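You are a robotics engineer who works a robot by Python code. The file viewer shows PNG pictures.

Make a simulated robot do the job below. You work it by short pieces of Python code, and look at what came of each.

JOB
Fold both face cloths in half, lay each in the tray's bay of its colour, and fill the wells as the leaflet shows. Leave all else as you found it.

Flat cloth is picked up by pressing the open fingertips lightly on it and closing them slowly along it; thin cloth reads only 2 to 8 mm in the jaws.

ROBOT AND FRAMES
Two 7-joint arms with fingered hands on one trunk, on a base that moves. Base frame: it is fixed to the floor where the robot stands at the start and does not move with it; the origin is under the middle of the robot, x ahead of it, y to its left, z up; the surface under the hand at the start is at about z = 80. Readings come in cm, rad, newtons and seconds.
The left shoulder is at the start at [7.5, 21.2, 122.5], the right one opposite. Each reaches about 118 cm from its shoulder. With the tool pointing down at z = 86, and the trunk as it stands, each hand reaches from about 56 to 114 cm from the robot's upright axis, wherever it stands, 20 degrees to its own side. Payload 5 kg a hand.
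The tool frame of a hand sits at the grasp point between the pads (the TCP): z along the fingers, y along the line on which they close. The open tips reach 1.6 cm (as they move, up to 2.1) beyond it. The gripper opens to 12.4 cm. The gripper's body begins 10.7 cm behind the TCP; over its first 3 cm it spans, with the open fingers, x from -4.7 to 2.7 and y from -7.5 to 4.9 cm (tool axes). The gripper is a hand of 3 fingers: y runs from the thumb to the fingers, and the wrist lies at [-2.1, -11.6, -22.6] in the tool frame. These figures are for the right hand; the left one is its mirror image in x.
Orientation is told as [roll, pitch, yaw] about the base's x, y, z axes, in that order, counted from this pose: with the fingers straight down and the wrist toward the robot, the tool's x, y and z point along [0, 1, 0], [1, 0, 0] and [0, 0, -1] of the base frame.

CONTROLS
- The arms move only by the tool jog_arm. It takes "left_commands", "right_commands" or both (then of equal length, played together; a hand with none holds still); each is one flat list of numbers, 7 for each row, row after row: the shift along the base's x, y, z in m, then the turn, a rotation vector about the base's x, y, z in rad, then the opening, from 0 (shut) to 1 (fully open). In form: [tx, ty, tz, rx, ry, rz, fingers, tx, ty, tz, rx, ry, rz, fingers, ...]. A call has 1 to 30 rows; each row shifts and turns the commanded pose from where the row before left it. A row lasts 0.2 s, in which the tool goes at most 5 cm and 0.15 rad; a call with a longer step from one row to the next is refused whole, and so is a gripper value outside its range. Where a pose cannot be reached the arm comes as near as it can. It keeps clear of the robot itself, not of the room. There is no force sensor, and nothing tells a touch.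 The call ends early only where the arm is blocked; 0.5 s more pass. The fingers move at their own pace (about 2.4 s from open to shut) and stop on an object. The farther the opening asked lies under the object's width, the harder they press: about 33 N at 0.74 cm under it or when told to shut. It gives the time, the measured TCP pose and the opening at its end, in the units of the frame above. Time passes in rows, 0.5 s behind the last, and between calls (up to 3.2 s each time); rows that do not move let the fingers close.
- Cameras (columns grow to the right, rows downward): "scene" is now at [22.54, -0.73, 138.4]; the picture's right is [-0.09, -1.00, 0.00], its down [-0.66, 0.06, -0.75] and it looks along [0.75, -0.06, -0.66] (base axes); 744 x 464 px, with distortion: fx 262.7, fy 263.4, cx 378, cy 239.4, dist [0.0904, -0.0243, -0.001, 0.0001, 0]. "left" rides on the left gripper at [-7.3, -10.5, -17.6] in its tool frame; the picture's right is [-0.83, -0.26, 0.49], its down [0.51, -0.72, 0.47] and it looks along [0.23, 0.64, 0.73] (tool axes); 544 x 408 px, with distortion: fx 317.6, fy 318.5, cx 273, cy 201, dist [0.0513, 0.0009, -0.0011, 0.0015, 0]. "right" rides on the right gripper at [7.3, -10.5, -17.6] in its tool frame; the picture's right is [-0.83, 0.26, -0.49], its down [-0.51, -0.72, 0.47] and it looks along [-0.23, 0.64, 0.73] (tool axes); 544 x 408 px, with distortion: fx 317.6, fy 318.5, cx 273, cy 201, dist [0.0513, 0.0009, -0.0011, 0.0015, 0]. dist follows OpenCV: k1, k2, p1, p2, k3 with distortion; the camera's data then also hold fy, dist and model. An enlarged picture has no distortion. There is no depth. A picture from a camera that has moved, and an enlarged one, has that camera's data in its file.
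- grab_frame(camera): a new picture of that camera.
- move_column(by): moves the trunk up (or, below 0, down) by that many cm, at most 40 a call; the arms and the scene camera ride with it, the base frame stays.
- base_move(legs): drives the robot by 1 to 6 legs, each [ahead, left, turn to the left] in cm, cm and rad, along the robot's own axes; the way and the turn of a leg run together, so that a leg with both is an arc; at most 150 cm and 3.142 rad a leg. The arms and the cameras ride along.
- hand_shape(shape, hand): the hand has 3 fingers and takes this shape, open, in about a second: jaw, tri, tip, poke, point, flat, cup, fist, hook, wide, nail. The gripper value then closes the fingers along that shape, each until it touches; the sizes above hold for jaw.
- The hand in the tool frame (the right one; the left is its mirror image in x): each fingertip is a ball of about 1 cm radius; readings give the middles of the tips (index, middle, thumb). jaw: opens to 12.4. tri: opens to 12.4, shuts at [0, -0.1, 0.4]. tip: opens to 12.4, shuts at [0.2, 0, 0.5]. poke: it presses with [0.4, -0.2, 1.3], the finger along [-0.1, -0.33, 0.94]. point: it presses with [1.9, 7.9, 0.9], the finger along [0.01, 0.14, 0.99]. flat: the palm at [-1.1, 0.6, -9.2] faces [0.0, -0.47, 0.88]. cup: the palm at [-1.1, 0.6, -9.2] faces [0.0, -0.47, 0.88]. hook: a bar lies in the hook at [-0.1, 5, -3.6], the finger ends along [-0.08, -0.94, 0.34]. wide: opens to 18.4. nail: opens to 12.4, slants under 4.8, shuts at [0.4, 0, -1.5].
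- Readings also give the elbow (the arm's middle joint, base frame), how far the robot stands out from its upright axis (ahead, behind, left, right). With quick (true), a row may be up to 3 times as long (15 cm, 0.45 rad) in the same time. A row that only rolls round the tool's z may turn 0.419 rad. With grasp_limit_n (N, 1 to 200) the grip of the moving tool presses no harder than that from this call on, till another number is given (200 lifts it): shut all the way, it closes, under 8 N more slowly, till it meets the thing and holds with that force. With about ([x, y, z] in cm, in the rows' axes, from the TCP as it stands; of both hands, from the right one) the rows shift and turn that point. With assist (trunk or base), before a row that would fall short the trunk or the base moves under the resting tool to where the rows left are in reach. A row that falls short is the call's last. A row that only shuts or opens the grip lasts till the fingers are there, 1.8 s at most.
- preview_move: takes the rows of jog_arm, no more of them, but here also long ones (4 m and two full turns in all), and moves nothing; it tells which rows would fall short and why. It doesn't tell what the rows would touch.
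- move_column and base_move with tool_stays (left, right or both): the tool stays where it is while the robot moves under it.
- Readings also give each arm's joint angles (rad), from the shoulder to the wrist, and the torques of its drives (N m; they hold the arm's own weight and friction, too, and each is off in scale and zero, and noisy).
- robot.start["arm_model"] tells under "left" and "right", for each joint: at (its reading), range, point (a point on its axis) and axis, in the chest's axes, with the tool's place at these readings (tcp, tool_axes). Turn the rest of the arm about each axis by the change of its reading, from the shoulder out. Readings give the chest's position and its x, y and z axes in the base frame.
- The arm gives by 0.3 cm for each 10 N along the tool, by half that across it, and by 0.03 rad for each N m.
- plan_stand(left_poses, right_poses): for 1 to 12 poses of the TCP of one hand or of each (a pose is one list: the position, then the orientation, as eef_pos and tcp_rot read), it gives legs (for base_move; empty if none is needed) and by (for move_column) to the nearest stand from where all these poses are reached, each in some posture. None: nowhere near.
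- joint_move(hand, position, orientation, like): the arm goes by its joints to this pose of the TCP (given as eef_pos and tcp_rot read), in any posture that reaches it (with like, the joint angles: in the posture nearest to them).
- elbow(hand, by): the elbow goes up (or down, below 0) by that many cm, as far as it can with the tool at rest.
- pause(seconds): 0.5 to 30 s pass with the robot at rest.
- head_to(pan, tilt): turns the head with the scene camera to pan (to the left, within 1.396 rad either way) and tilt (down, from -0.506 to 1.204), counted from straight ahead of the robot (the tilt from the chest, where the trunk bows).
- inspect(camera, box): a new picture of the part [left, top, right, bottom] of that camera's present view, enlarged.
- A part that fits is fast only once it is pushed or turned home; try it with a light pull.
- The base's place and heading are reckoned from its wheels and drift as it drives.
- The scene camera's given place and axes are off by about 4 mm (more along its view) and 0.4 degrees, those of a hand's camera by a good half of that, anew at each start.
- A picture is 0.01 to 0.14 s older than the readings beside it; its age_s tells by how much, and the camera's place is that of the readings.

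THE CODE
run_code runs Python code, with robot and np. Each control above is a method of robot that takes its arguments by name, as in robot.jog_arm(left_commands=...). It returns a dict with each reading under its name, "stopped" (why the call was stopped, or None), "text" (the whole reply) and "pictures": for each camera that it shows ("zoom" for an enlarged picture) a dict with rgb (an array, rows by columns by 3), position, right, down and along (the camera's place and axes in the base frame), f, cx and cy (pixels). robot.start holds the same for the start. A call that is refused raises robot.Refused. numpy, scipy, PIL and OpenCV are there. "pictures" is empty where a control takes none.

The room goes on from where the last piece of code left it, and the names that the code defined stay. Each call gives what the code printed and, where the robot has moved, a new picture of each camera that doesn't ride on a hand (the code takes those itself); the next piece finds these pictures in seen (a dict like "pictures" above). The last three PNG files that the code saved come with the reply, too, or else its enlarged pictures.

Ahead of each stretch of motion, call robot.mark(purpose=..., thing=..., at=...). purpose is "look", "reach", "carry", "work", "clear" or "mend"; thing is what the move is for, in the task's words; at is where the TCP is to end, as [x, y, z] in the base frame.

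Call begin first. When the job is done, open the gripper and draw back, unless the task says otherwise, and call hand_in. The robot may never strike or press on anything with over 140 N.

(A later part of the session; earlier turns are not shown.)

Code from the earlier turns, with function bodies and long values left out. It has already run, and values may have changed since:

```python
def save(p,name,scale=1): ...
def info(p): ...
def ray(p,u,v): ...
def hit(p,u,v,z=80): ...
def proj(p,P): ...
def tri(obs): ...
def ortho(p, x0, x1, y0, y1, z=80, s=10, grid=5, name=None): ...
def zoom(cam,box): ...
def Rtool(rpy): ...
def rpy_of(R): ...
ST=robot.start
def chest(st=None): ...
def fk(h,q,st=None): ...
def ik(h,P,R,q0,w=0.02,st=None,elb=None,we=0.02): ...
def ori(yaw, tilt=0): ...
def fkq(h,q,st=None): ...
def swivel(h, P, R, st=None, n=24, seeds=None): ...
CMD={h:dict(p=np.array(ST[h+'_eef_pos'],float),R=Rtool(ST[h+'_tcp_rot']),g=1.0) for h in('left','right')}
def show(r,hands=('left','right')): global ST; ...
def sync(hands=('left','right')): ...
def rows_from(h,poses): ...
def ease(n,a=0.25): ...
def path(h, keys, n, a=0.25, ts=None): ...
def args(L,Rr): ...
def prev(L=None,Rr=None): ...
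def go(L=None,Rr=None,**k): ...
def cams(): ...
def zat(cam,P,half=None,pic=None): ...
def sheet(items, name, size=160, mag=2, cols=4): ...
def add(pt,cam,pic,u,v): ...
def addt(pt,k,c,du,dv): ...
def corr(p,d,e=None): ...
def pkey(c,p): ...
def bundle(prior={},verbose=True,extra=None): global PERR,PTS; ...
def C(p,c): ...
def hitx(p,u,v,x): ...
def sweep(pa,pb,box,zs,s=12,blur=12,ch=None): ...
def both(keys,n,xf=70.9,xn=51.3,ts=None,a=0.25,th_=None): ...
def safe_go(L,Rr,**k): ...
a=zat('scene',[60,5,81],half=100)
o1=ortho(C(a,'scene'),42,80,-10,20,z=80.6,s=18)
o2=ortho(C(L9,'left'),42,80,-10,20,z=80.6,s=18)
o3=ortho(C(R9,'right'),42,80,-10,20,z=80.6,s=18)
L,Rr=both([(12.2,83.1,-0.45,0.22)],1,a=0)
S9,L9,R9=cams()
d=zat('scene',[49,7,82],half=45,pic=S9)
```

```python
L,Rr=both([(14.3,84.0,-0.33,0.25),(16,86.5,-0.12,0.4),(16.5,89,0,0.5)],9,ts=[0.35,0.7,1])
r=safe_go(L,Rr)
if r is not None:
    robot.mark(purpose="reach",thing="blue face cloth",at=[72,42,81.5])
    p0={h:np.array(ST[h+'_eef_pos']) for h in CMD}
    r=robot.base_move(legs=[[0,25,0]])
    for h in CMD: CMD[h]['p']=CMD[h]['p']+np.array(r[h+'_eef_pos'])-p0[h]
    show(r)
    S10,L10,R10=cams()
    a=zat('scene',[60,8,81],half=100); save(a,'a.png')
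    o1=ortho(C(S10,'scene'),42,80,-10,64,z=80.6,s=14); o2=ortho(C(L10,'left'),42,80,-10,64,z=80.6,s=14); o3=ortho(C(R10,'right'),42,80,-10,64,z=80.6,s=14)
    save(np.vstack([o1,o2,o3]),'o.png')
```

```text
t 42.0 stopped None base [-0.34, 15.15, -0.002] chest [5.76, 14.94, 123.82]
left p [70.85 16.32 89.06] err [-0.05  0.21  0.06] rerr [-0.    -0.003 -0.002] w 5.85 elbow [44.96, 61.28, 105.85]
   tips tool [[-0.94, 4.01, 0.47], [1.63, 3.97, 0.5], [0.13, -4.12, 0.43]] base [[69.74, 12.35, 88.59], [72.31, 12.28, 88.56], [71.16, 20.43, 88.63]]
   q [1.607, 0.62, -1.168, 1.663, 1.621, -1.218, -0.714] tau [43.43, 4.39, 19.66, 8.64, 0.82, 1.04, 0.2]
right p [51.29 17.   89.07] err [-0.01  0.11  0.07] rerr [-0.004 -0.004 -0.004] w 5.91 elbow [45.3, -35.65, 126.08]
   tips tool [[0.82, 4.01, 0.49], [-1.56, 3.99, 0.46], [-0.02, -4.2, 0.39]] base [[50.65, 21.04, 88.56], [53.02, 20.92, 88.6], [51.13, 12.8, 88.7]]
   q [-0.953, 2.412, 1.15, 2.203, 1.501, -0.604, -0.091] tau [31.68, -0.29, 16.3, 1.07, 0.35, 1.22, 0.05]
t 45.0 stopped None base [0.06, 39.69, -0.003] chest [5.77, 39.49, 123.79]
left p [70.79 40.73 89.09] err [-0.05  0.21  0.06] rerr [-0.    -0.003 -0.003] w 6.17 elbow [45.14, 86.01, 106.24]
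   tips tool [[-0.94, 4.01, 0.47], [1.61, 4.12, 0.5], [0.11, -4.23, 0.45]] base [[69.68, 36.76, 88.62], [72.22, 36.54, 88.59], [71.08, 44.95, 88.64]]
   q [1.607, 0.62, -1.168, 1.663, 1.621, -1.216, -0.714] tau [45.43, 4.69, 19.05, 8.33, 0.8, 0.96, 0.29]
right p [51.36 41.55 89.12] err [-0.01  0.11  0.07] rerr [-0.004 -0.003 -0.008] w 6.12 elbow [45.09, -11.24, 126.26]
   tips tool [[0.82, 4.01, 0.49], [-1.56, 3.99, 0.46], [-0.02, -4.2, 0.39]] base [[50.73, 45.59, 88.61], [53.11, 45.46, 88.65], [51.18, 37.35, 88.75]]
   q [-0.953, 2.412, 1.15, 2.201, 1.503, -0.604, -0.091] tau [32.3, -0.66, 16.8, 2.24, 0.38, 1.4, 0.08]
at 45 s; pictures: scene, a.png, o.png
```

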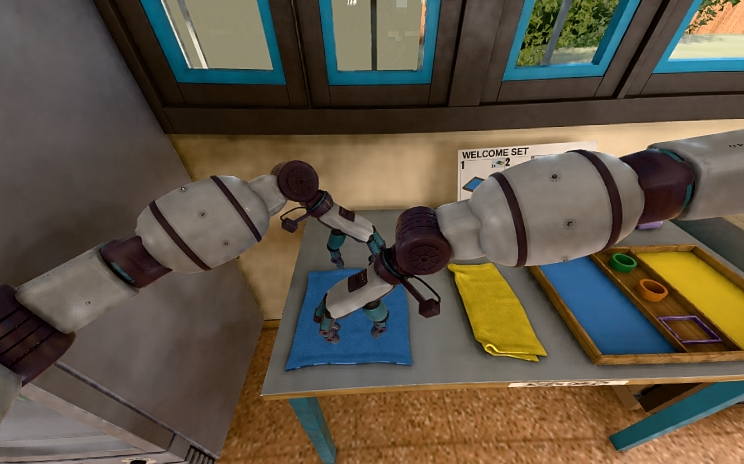

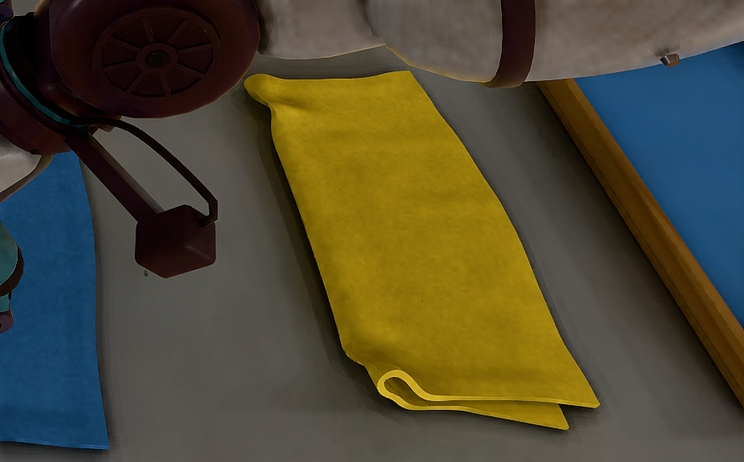

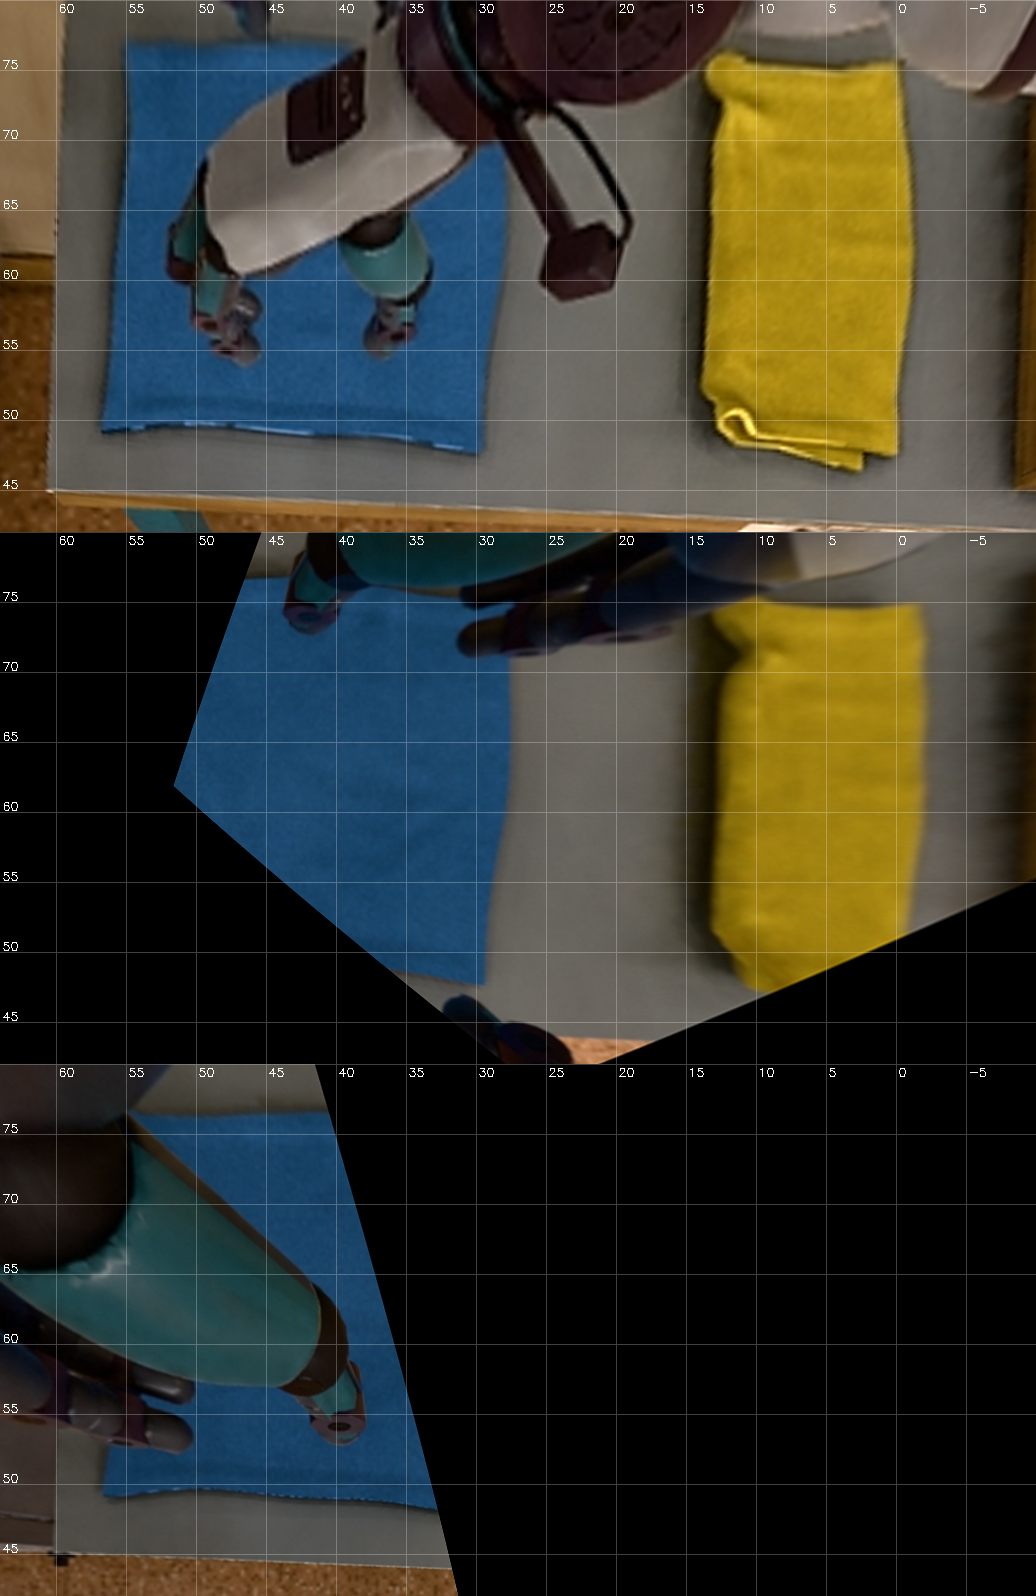

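```python
s=C(S10,'scene')
print('cabinet floor',hit(s,264,323,0),hit(s,219,458,0),hit(s,240,395,0))
a=zoom('scene',[0,250,340,464]); save(a,'a.png')
b=zat('scene',[62,42,80.5],half=85,pic=S10)
ortho(C(b,'scene'),44,80,24,60,z=80.6,s=22,name='o.png',grid=2)
```

```text
cabinet floor [114.35682633  98.00866611   0.        ] [ 55.10978907 100.6800856    0.        ] [77.33342098 99.70581835  0.        ]
at 45 s; pictures: a.png, o.png
```

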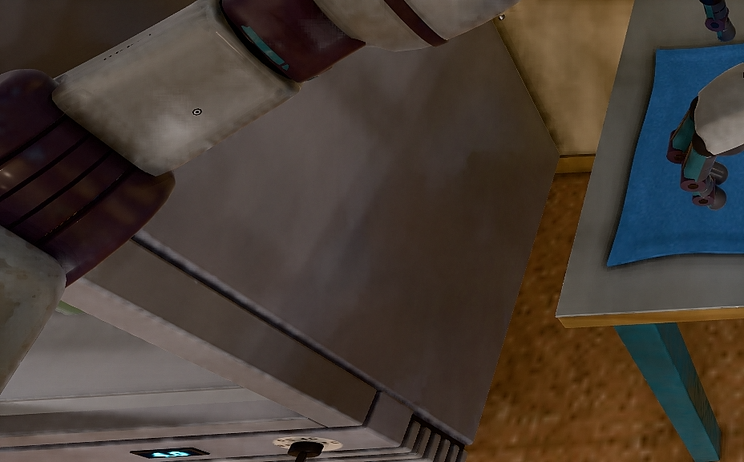

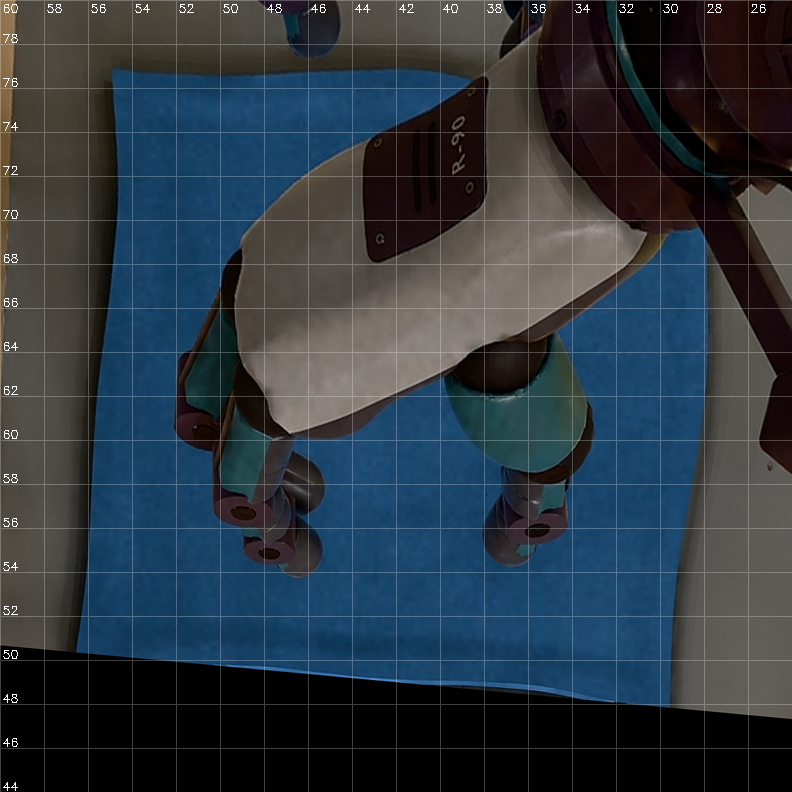

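```python
print(ST['time'],{h:CMD[h]['p'] for h in CMD})
robot.mark(purpose="reach",thing="blue face cloth",at=[72.9,41.4,81.4])
tb=-0.05
L=path('left',[([72.9,41.35,84],ori(-np.pi/2+tb,-0.015),0.5),([72.9,41.35,81.4],None,0.5)],9,ts=[0.55,1])
Rr=path('right',[([51.6,41.85,84],ori(np.pi/2+tb,0.025),0.5),([51.6,41.85,81.35],None,0.5)],9,ts=[0.55,1])
r=safe_go(L,Rr)
S11,L11,R11=cams()
b=zat('scene',[62,42,80.5],half=95,pic=S11); B11=b
ortho(C(b,'scene'),44,80,24,60,z=80.6,s=22,name='o.png',grid=2)
```

```text
45.0 {'left': array([70.84 , 40.518, 89.03 ]), 'right': array([51.37 , 41.442, 89.05 ])}
t 46.9 stopped None base [0.05, 39.73, -0.003] chest [5.67, 39.66, 123.86]
left p [72.93 41.67 81.75] err [0.03 0.32 0.35] rerr [-0.001 -0.009 -0.004] w 6.18 elbow [43.98, 84.72, 102.86]
   tips tool [[-0.94, 4.01, 0.47], [1.61, 4.12, 0.5], [0.11, -4.23, 0.45]] base [[71.78, 37.71, 81.33], [74.32, 37.46, 81.33], [73.27, 45.88, 81.23]]
   q [1.525, 0.59, -1.173, 1.541, 1.611, -1.164, -0.86] tau [41.47, 3.81, 15.39, 9.77, 0.61, 0.44, 0.37]
right p [51.6  41.96 81.78] err [0.   0.11 0.43] rerr [-0.008 -0.006 -0.005] w 6.14 elbow [46.25, -9.43, 123.54]
   tips tool [[0.82, 4.01, 0.49], [-1.56, 3.99, 0.46], [-0.02, -4.25, 0.31]] base [[51.0, 46.02, 81.35], [53.38, 45.87, 81.4], [51.39, 37.72, 81.4]]
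   q [-1.019, 2.464, 1.04, 2.136, 1.356, -0.473, -0.037] tau [30.7, 0.2, 13.33, 2.86, 0.26, 0.57, -0.09]
at 47 s; pictures: scene, o.png
```

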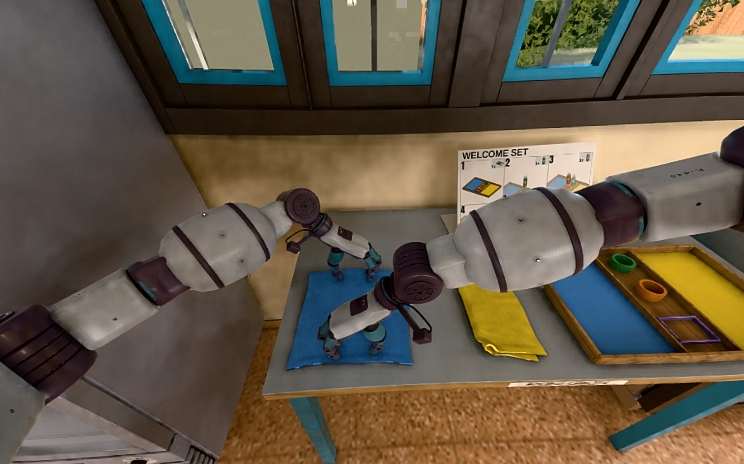

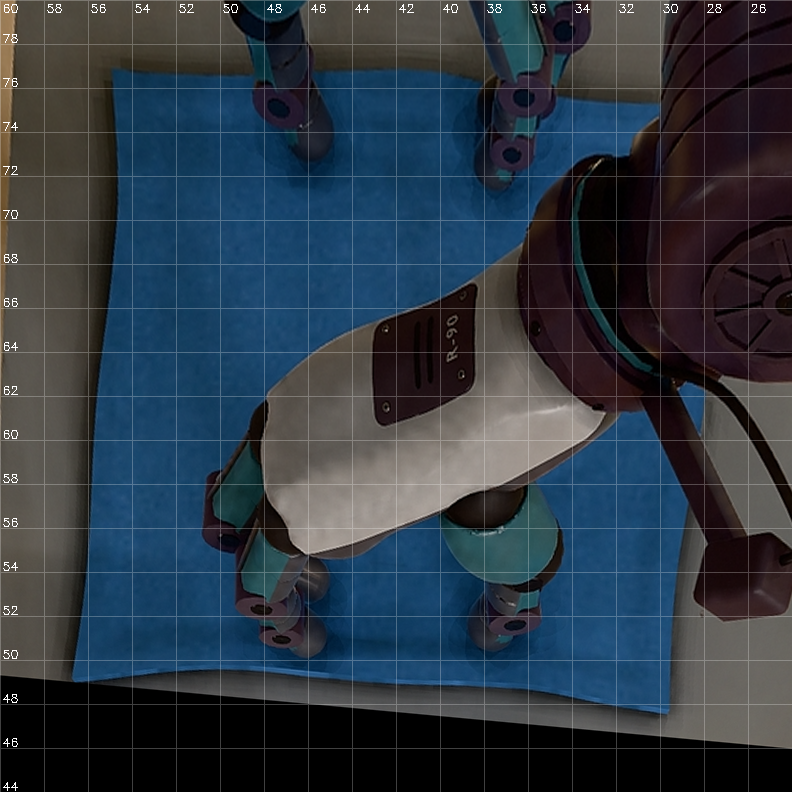

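```python
robot.mark(purpose="work",thing="fold the blue face cloth in half",at=[72.9,38,96])
gs=np.linspace(0.5,0,13)[1:]; tl=np.interp(gs,[0,0.2,0.5],[0.075,0.045,0.015])
L=[(CMD['left']['p'],ori(-np.pi/2+tb,-t),g) for g,t in zip(gs,tl)]; Rr=[(CMD['right']['p'],ori(np.pi/2+tb,t+0.012),g) for g,t in zip(gs,tl)]
r=go(L,Rr,grasp_limit_n=12)
S12,L12,R12=cams()
b=zat('scene',[62,42,80.5],half=95,pic=S11); save(b,'a.png')
ortho(C(b,'scene'),44,80,24,60,z=80.6,s=22,name='o.png',grid=2)
save(np.hstack([L12['rgb'],R12['rgb']]),'b.png',1.3)
```

```text
t 49.8 stopped None base [0.05, 39.73, -0.002] chest [5.6, 39.59, 123.83]
left p [72.9  41.73 81.73] err [0.   0.38 0.33] rerr [ 0.007 -0.007 -0.001] w 1.43 elbow [43.62, 84.99, 102.2]
   tips tool [[-0.9, 1.29, 0.34], [1.59, 1.49, 0.34], [-0.12, -0.99, 0.06]] base [[71.94, 40.47, 81.47], [74.41, 40.14, 81.51], [72.83, 42.72, 81.6]]
   q [1.497, 0.602, -1.145, 1.543, 1.644, -1.141, -0.897] tau [41.75, 5.01, 16.91, 9.31, 0.58, 0.99, 0.3]
right p [51.64 41.87 81.55] err [0.04 0.02 0.2 ] rerr [-0.012 -0.008 -0.011] w 1.75 elbow [45.45, -10.59, 122.74]
   tips tool [[0.85, 1.25, 0.34], [-1.61, 1.64, 0.39], [0.16, -1.23, 0.14]] base [[50.87, 43.19, 81.3], [53.35, 43.43, 81.29], [51.41, 40.67, 81.32]]
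   q [-1.035, 2.433, 1.035, 2.138, 1.37, -0.41, -0.082] tau [32.04, 0.99, 14.12, 3.01, 0.24, 1.46, -0.1]
at 50 s; pictures: scene, a.png, o.png, b.png
```

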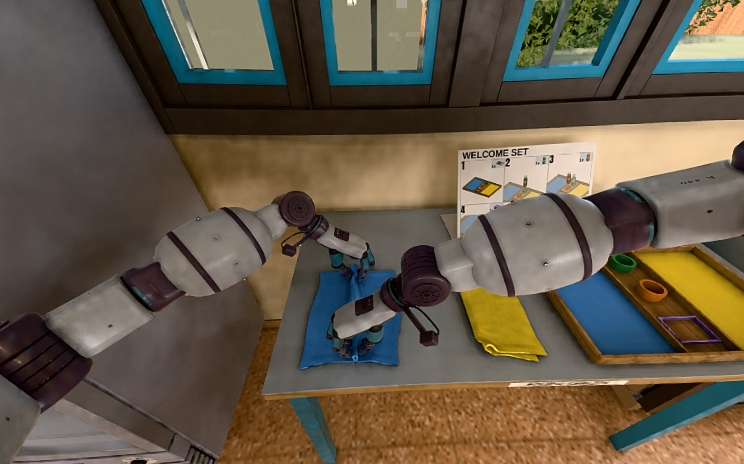

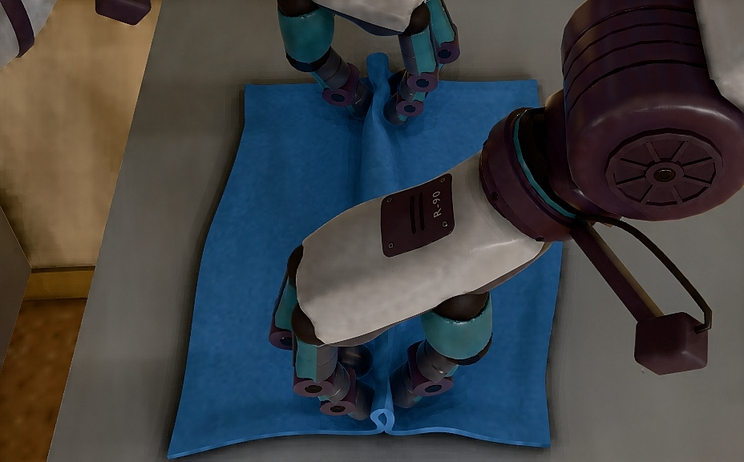

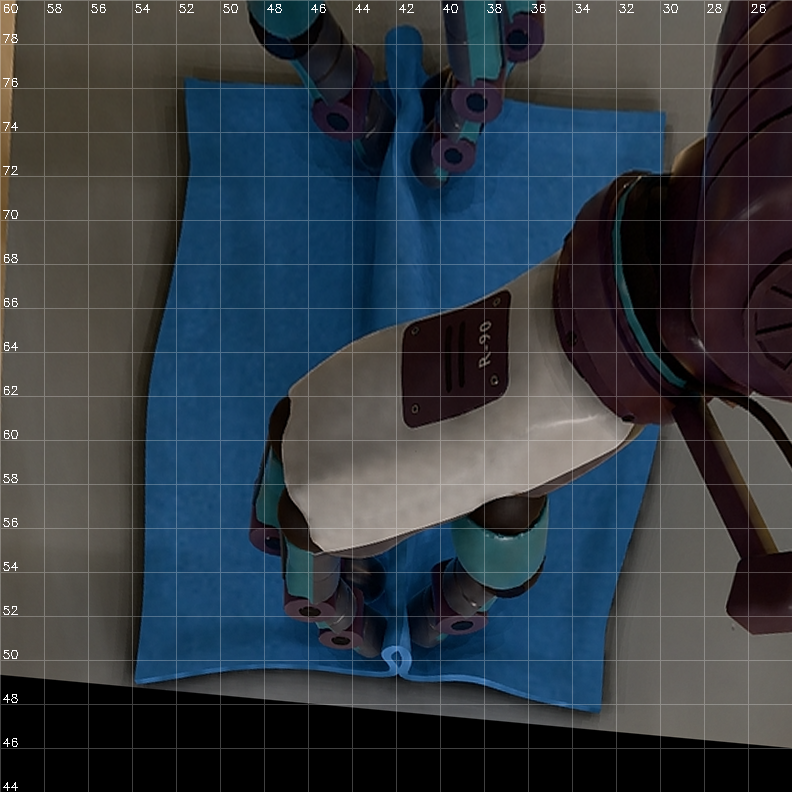

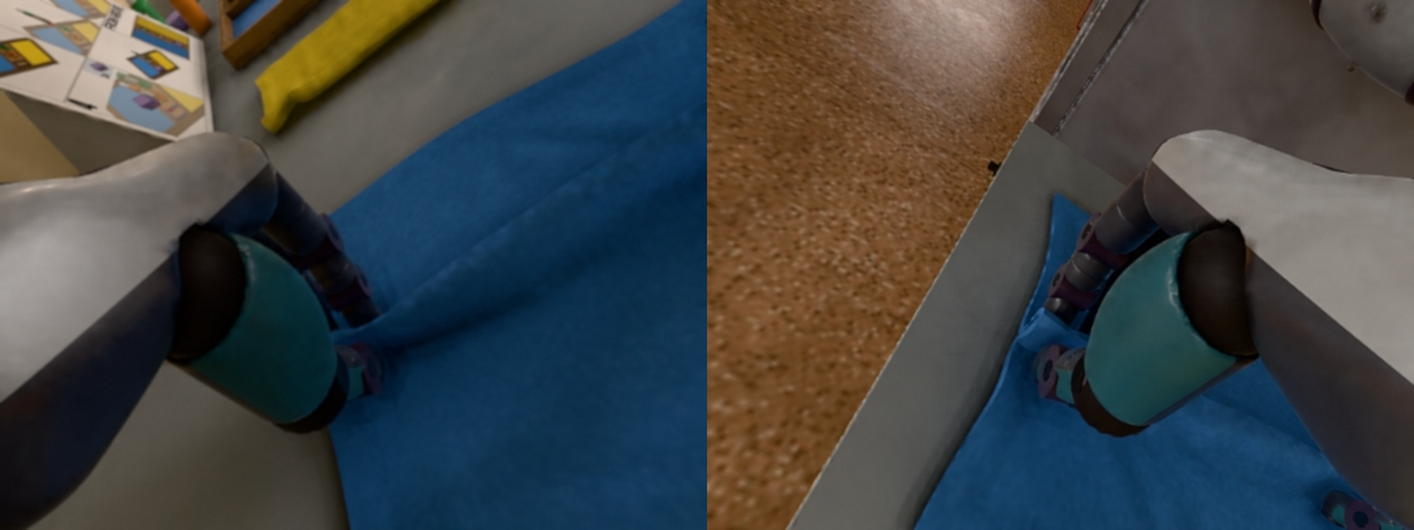

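```python
robot.mark(purpose="mend",thing="centre the pinch on the blue face cloth",at=[72.9,40.2,81.4])
CMD['left']['p']=CMD['left']['p']+[0,0.3,0]
OL=ori(-np.pi/2+tb,-0.03); OR=ori(np.pi/2+tb,0.05)
pl=CMD['left']['p'].copy(); pr_=CMD['right']['p'].copy()
gl,gr=0.29,0.195
u=np.array([0,0,0.9])
L=[(pl+u,OL,0.0),(pl+u,OL,gl),([72.9,40.9,82.4],OL,gl),([72.9,40.2,82.3],OL,gl),([72.9,40.2,81.8],OL,gl),([72.9,40.2,81.45],OL,gl)]
Rr=[(pr_+u,OR,0.0),(pr_+u,OR,gr),([51.6,42.2,82.4],OR,gr),([51.6,42.55,82.3],OR,gr),([51.6,42.55,81.8],OR,gr),([51.6,42.55,81.4],OR,gr)]
r=go(L,Rr)
S13,L13,R13=cams()
b=zat('scene',[62,42,80.5],half=95,pic=S11); save(b,'a.png')
ortho(C(b,'scene'),44,80,24,60,z=80.6,s=22,name='o.png',grid=2)
```

```text
t 52.1 stopped None base [0.05, 39.73, -0.003] chest [5.64, 39.65, 123.87]
left p [72.79 40.15 81.77] err [-0.11 -0.05  0.32] rerr [ 0.006 -0.003  0.002] w 3.64 elbow [44.61, 83.93, 102.86]
   tips tool [[-0.87, 2.81, 0.54], [1.5, 2.73, 0.5], [-0.01, -2.92, 0.27]] base [[71.79, 37.37, 81.29], [74.16, 37.34, 81.34], [72.92, 43.06, 81.43]]
   q [1.531, 0.572, -1.182, 1.538, 1.611, -1.152, -0.845] tau [41.39, 5.05, 15.54, 10.11, 0.5, 0.54, 0.15]
right p [51.59 42.61 81.92] err [-0.01  0.06  0.52] rerr [-0.006 -0.006 -0.008] w 2.5 elbow [46.66, -9.26, 123.48]
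   tips tool [[0.77, 2.23, 0.44], [-1.48, 2.25, 0.46], [0.02, -2.22, 0.37]] base [[50.95, 44.9, 81.58], [53.2, 44.79, 81.57], [51.44, 40.41, 81.45]]
   q [-1.021, 2.464, 1.038, 2.138, 1.344, -0.443, -0.023] tau [29.51, 1.29, 11.5, 1.42, -0.05, 0.72, -0.03]
at 52 s; pictures: scene, a.png, o.png
```

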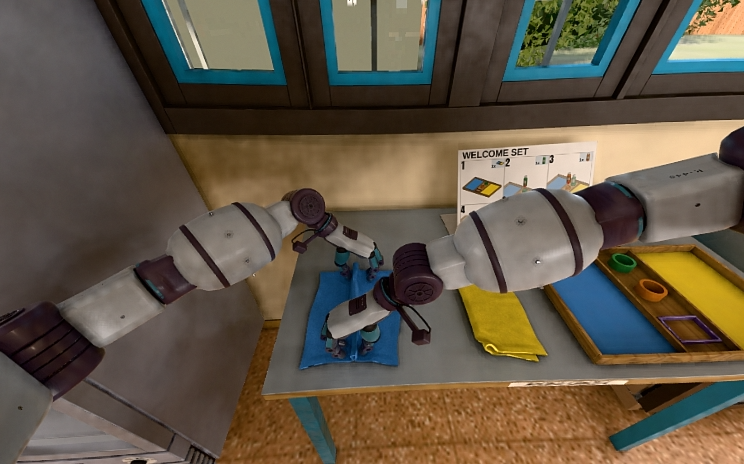

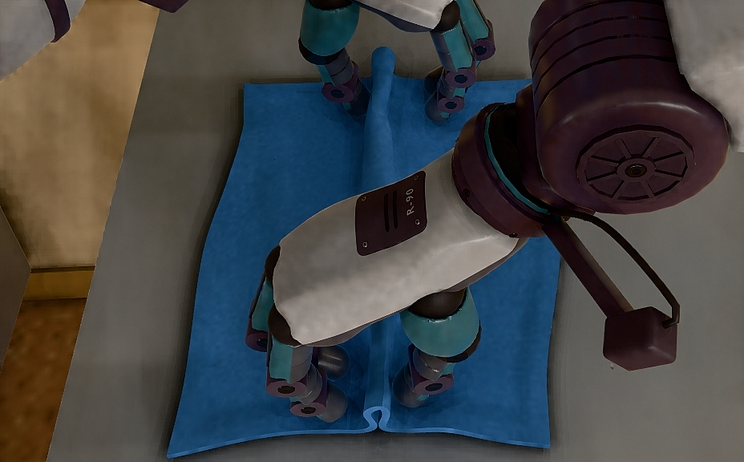

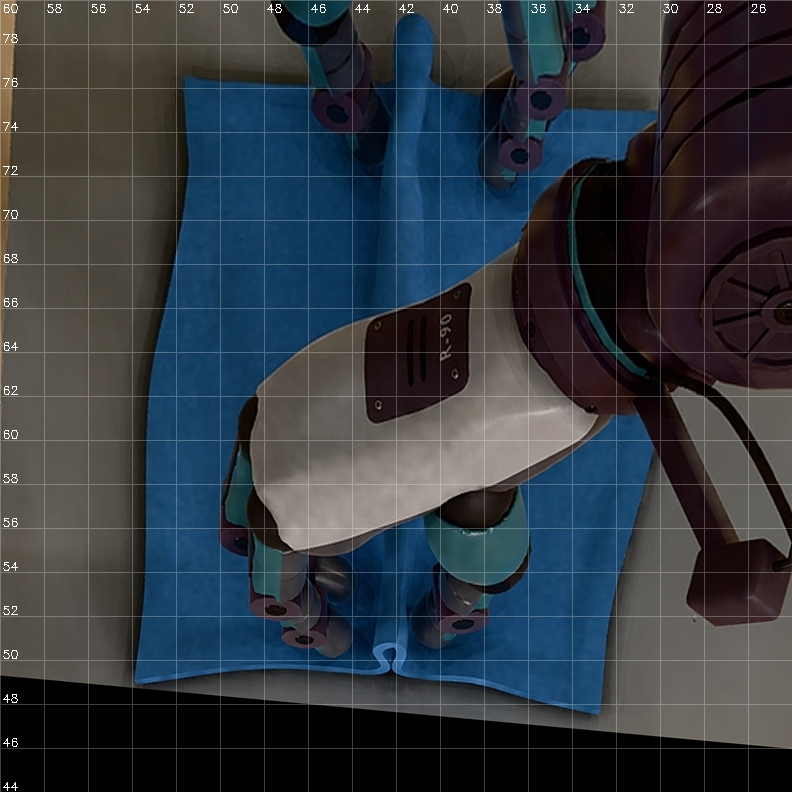

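```python
robot.mark(purpose="work",thing="fold the blue face cloth in half",at=[72.9,38,96])
n=7
gL=np.linspace(gl,0,n+1)[1:]; gR=np.concatenate([[gr,gr],np.linspace(gr,0,n-1)[1:]])
L=[([72.9,40.2+1.1*min(1,(gl-g)/(gl-0.06)),81.4],OL,g) for g in gL]
Rr=[([51.6,42.55-0.55*min(1,(gr-g)/(gr-0.06)),81.4],OR,g) for g in gR]
L+= [L[-1]]*2; Rr+=[Rr[-1]]*2
r=go(L,Rr,grasp_limit_n=15)
S14,L14,R14=cams()
b=zat('scene',[62,42,80.5],half=95,pic=S11); save(b,'a.png')
ortho(C(b,'scene'),44,80,24,60,z=80.6,s=22,name='o.png',grid=2)
```

```text
t 54.7 stopped None base [0.06, 39.73, -0.003] chest [5.51, 39.67, 123.86]
left p [73.02 41.22 81.69] err [ 0.12 -0.08  0.29] rerr [-0.002 -0.003 -0.   ] w 1.19 elbow [44.15, 84.14, 102.98]
   tips tool [[-0.87, 1.19, 0.33], [1.57, 1.31, 0.39], [-0.28, -0.94, 0.08]] base [[72.09, 40.06, 81.39], [74.52, 39.82, 81.35], [72.79, 42.17, 81.58]]
   q [1.52, 0.586, -1.173, 1.538, 1.623, -1.154, -0.864] tau [41.18, 6.87, 17.01, 8.51, 0.28, 0.14, 0.22]
right p [51.61 42.13 81.58] err [0.01 0.13 0.18] rerr [-0.    -0.008 -0.01 ] w 1.32 elbow [46.28, -9.63, 122.89]
   tips tool [[0.86, 1.26, 0.24], [-1.47, 1.23, 0.27], [0.12, -0.86, 0.09]] base [[50.83, 43.45, 81.4], [53.15, 43.28, 81.38], [51.44, 41.28, 81.45]]
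   q [-1.035, 2.45, 1.04, 2.138, 1.347, -0.438, -0.045] tau [31.07, -0.95, 13.61, 2.83, 0.2, 0.85, 0.01]
at 55 s; pictures: scene, a.png, o.png
```

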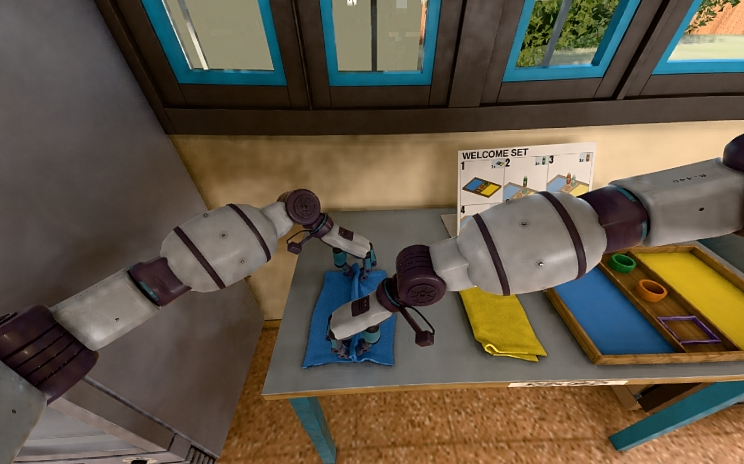

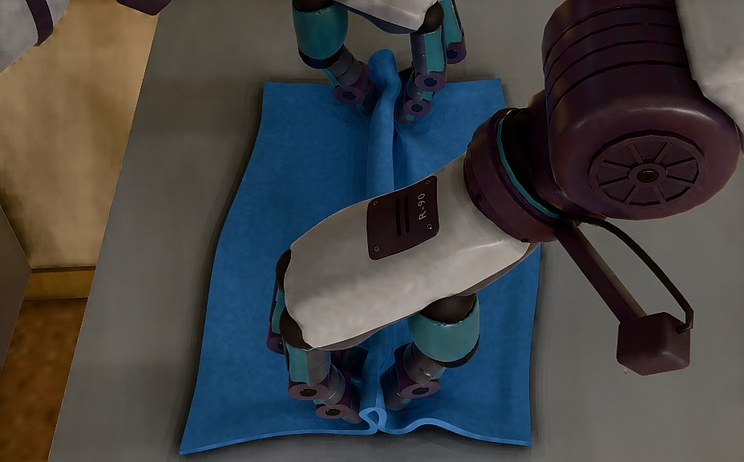

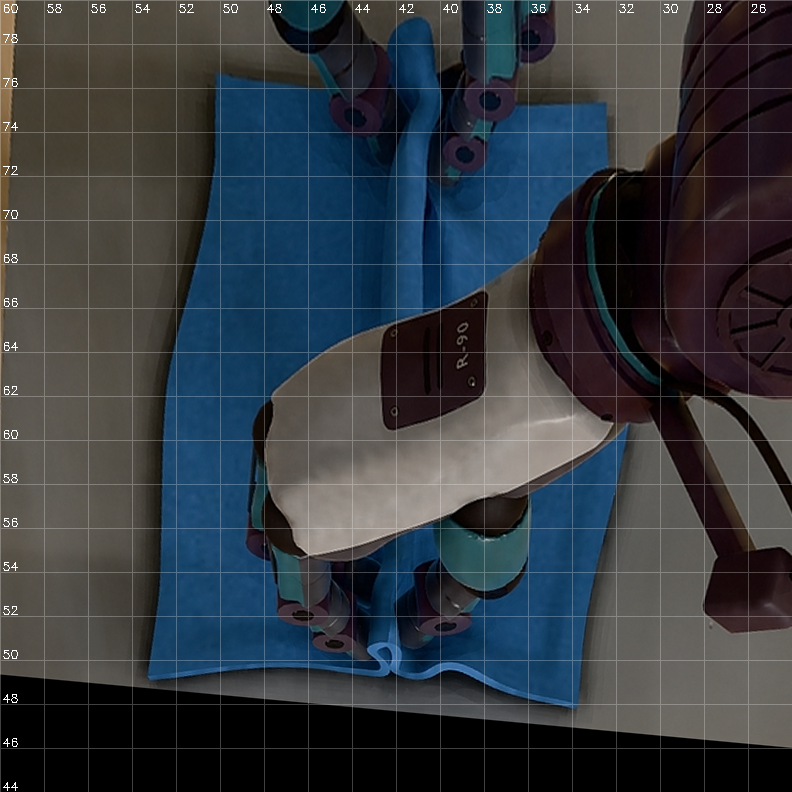

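```python
th=-0.04
L,Rr=both([(41,87,0,0),(36,94.5,0,0),(27,97.5,0,0)],16,ts=[0.28,0.62,1],xf=72.9,xn=51.6)
r=safe_go(L,Rr)
S15,L15,R15=cams()
b=zat('scene',[60,27,90],half=100,pic=S15); save(b,'a.png')
save(np.hstack([L15['rgb'],R15['rgb']]),'b.png',1.3)
```

```text
t 58.9 stopped None base [0.06, 39.74, -0.002] chest [5.62, 39.69, 124.03]
left p [72.88 26.69 97.41] err [-0.02  0.12 -0.09] rerr [-0.003 -0.003 -0.008] w 0.9 elbow [51.85, 74.29, 110.37]
   tips tool [[-0.87, 1.19, 0.33], [1.62, 1.14, 0.32], [-0.14, -0.88, 0.19]] base [[71.95, 25.54, 97.08], [74.44, 25.47, 97.1], [72.78, 27.58, 97.22]]
   q [1.747, 0.356, -1.185, 1.517, 1.593, -1.258, -0.564] tau [49.28, 0.32, 20.05, 9.47, 0.77, 1.17, 0.25]
right p [51.56 27.65 97.4 ] err [-0.04  0.22 -0.1 ] rerr [-0.005 -0.004 -0.011] w 1.13 elbow [32.36, -22.24, 129.25]
   tips tool [[0.85, 1.12, 0.34], [-1.55, 1.2, 0.27], [0.12, -0.86, 0.09]] base [[50.77, 28.81, 97.05], [53.17, 28.77, 97.13], [51.4, 26.8, 97.31]]
   q [-0.782, 2.07, 1.143, 2.262, 1.887, -0.771, -0.522] tau [27.42, 4.98, 15.11, -1.68, 0.58, 1.04, -0.09]
at 60 s; pictures: scene, a.png, b.png
```

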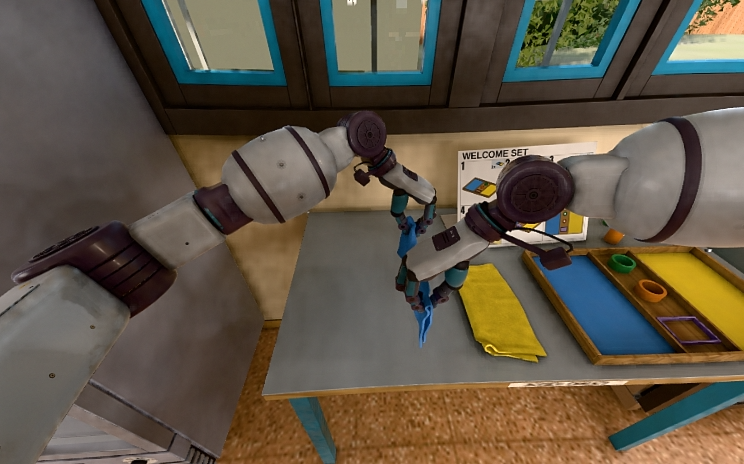

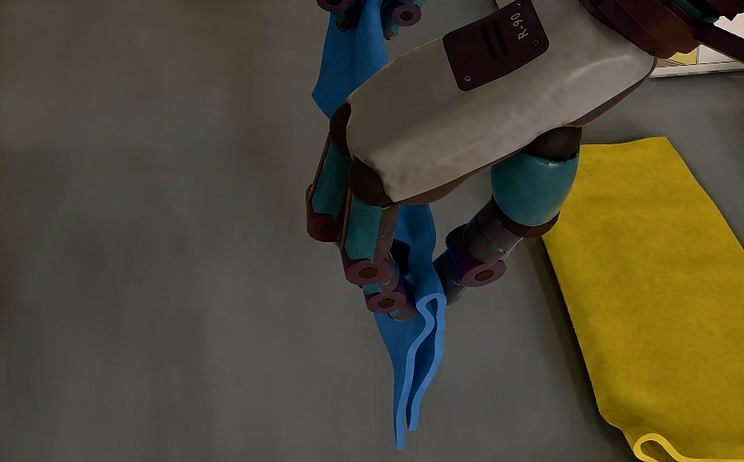

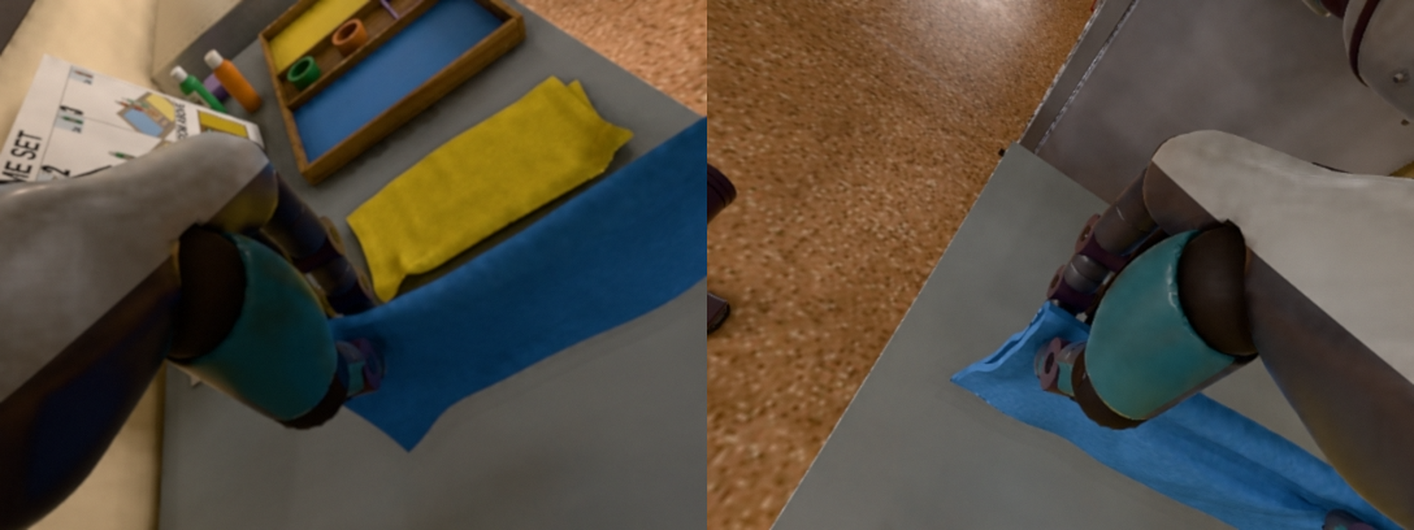

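```python
print('blue hang',tri([(C(b,'scene'),401,448),(C(R15,'right'),(951-707)/1.3,379/1.3)]),tri([(C(b,'scene'),312,95),(C(L15,'left'),409/1.3,451/1.3)]))
def base(legs,**k):
    p0={h:np.array(ST[h+'_eef_pos']) for h in CMD}
    r=robot.base_move(legs=legs,**k)
    for h in CMD: CMD[h]['p']=CMD[h]['p']+np.array(r[h+'_eef_pos'])-p0[h]
    show(r); return r
robot.mark(purpose="carry",thing="blue face cloth to the blue bay",at=[71.8,-14.5,84.2])
r=base([[0,-34,0]])
S16,L16,R16=cams()
b=zat('scene',[60,-19,81],half=110,pic=S16); save(b,'a.png')
o1=ortho(C(b,'scene'),42,80,-34,-4,z=81,s=18,grid=2); o2=ortho(C(L16,'left'),42,80,-34,-4,z=81,s=18,grid=2)
save(np.hstack([o1,o2]),'o.png')
```

```text
blue hang (array([48.88009159, 27.96670826, 85.53576248]), [0.11774314762902559, 0.11774314762902652]) (array([75.65661489, 29.09888419, 87.53592117]), [0.045154971770643884, 0.045154971770648415])
t 63.3 stopped None base [-0.16, 5.37, -0.002] chest [5.75, 5.51, 123.92]
left p [72.93 -7.51 97.49] err [-0.02  0.12 -0.09] rerr [ 0.004 -0.005 -0.   ] w 0.89 elbow [52.02, 40.33, 110.5]
   tips tool [[-0.87, 1.19, 0.33], [1.62, 1.14, 0.32], [-0.14, -0.88, 0.19]] base [[72.01, -8.66, 97.15], [74.5, -8.71, 97.17], [72.83, -6.62, 97.3]]
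   q [1.749, 0.356, -1.189, 1.52, 1.587, -1.26, -0.55] tau [49.38, -0.14, 19.47, 8.89, 0.66, 1.22, 0.33]
right p [51.58 -6.56 97.38] err [-0.04  0.22 -0.1 ] rerr [-0.005 -0.004 -0.011] w 1.12 elbow [32.49, -56.07, 129.19]
   tips tool [[0.85, 1.12, 0.34], [-1.55, 1.2, 0.27], [0.12, -0.86, 0.09]] base [[50.79, -5.4, 97.03], [53.19, -5.44, 97.11], [51.42, -7.41, 97.29]]
   q [-0.782, 2.07, 1.143, 2.262, 1.887, -0.771, -0.522] tau [27.63, 5.46, 15.98, -0.72, 0.65, 1.02, 0.03]
at 64 s; pictures: scene, a.png, o.png
```

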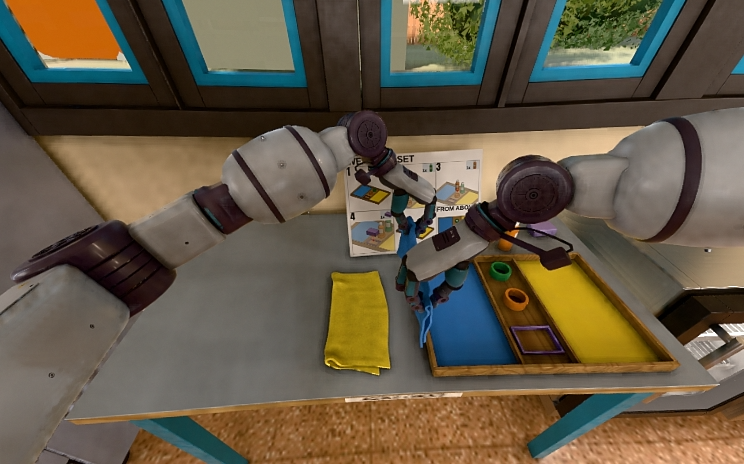

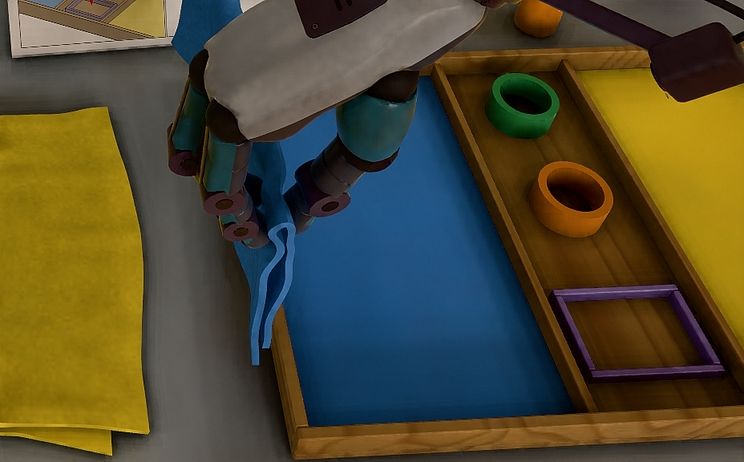

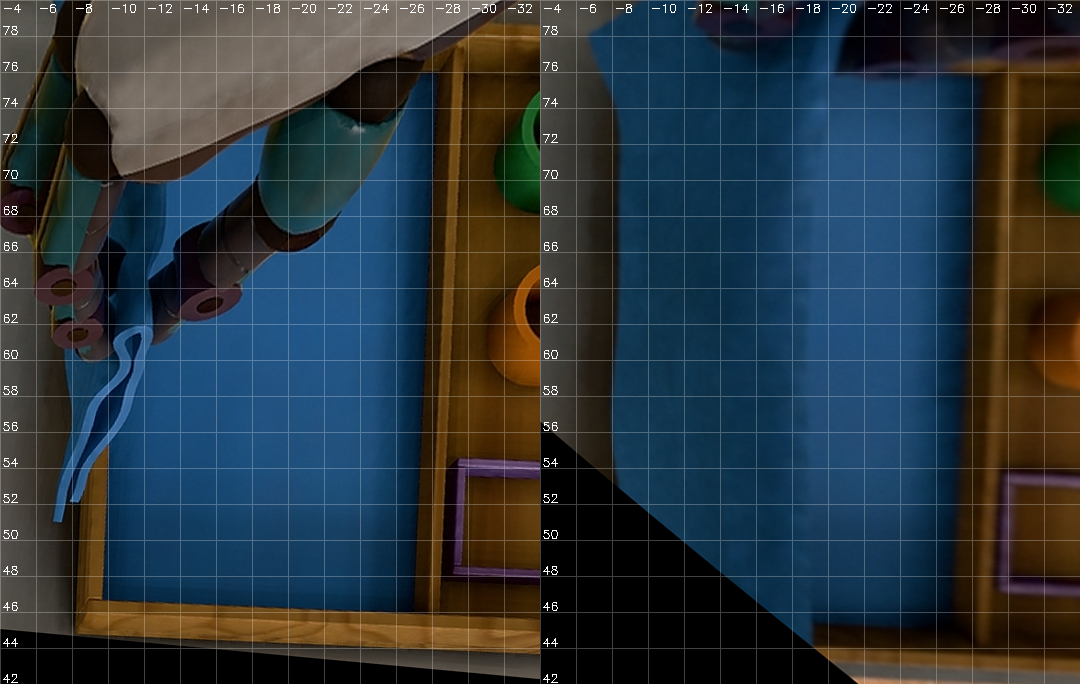

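```python
sb=C(b,'scene'); pR=np.array(ST['right_eef_pos']); RR=Rtool(ST['right_tcp_rot'])
for nm,u,v,x in(('thumb drum',330,206,50.3),('thumb base low',368,160,50),('index distal drum',240,232,49.8),('index mid drum',222,204,49.7),('knuckle',222,125,49.8)):
    P=hitx(sb,u,v,x); print(nm,P.round(1),(RR.T@(P-pR)).round(1))
print('rim inner NL',hit(sb,308,426,83.3),'outer',hit(sb,296,436,83.3),'FR floor',hit(sb,431,76,81),'div near top',hit(sb,578,413,82.6))
L,Rr=both([(-20,97.2,0,0),(-25.2,95.3,0,0),(-25.6,93.2,0,0)],13,ts=[0.55,0.85,1],xf=71.45,xn=50.15)
pr=prev(L,Rr)
```

```text
thumb drum [50.3 -9.1 99.3] [ 1.1 -2.7 -1.9]
thumb base low [ 50.  -10.3 103.3] [ 1.4 -3.9 -5.9]
index distal drum [49.8 -4.3 98.3] [ 1.9  2.2 -0.9]
index mid drum [ 49.7  -3.1 101. ] [ 2.   3.4 -3.7]
knuckle [ 49.8  -2.6 107. ] [ 1.9  3.8 -9.7]
rim inner NL [45.76412185 -9.05244356 83.3       ] outer [45.2456673  -8.17749086 83.3       ] FR floor [ 75.88802818 -28.42539673  81.        ] div near top [ 45.28554336 -26.1682013   82.6       ]
every row is in reach
left fingertips at the last pose, as now bent (base frame): [[70.5, -27.1, 92.8], [73.0, -27.0, 92.9], [71.4, -25.0, 93.0]]
right fingertips at the last pose, as now bent (base frame): [[49.3, -23.7, 92.8], [51.8, -23.8, 92.9], [50.0, -25.8, 93.1]]
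at 64 s; pictures: scene
```

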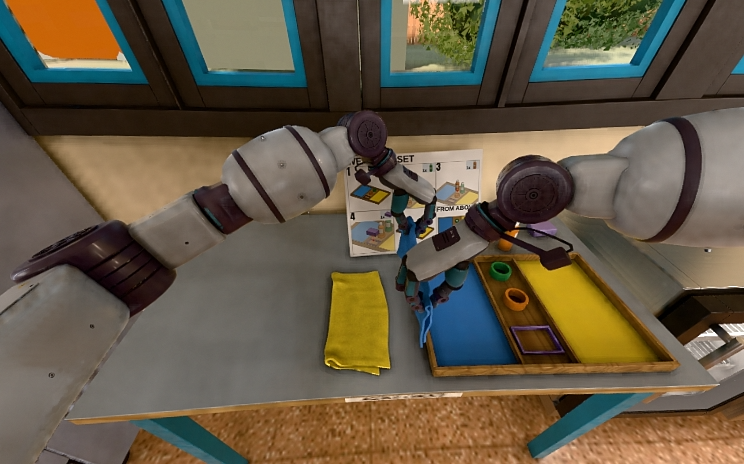

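```python
r=go(L,Rr)
S17,L17,R17=cams()
b=zat('scene',[58,-22,84],half=90,pic=S17); save(b,'a.png')
save(np.hstack([L17['rgb'],R17['rgb']]),'b.png',1.3)
```

```text
t 67.0 stopped None base [-0.16, 5.38, -0.002] chest [5.74, 5.63, 124.03]
left p [ 71.54 -25.78  93.14] err [ 0.09  0.25 -0.06] rerr [ 0.004 -0.005 -0.   ] w 0.89 elbow [53.54, 24.26, 109.33]
   tips tool [[-0.87, 1.19, 0.33], [1.62, 1.14, 0.32], [-0.14, -0.88, 0.19]] base [[70.62, -26.93, 92.8], [73.11, -26.98, 92.82], [71.44, -24.89, 92.95]]
   q [1.749, 0.026, -1.272, 1.265, 1.47, -1.161, -0.485] tau [48.87, -4.37, 19.47, 9.36, 0.64, 1.38, 0.19]
right p [ 50.26 -24.94  93.27] err [0.11 0.23 0.07] rerr [-0.006 -0.004 -0.012] w 1.12 elbow [16.84, -62.48, 124.43]
   tips tool [[0.85, 1.12, 0.34], [-1.55, 1.2, 0.27], [0.12, -0.86, 0.09]] base [[49.47, -23.78, 92.92], [51.87, -23.82, 93.0], [50.1, -25.79, 93.18]]
   q [-0.763, 1.705, 1.051, 2.171, 2.03, -0.97, -1.011] tau [19.43, 9.25, 17.48, 1.98, 1.11, 0.6, 0.04]
at 68 s; pictures: scene, a.png, b.png
```

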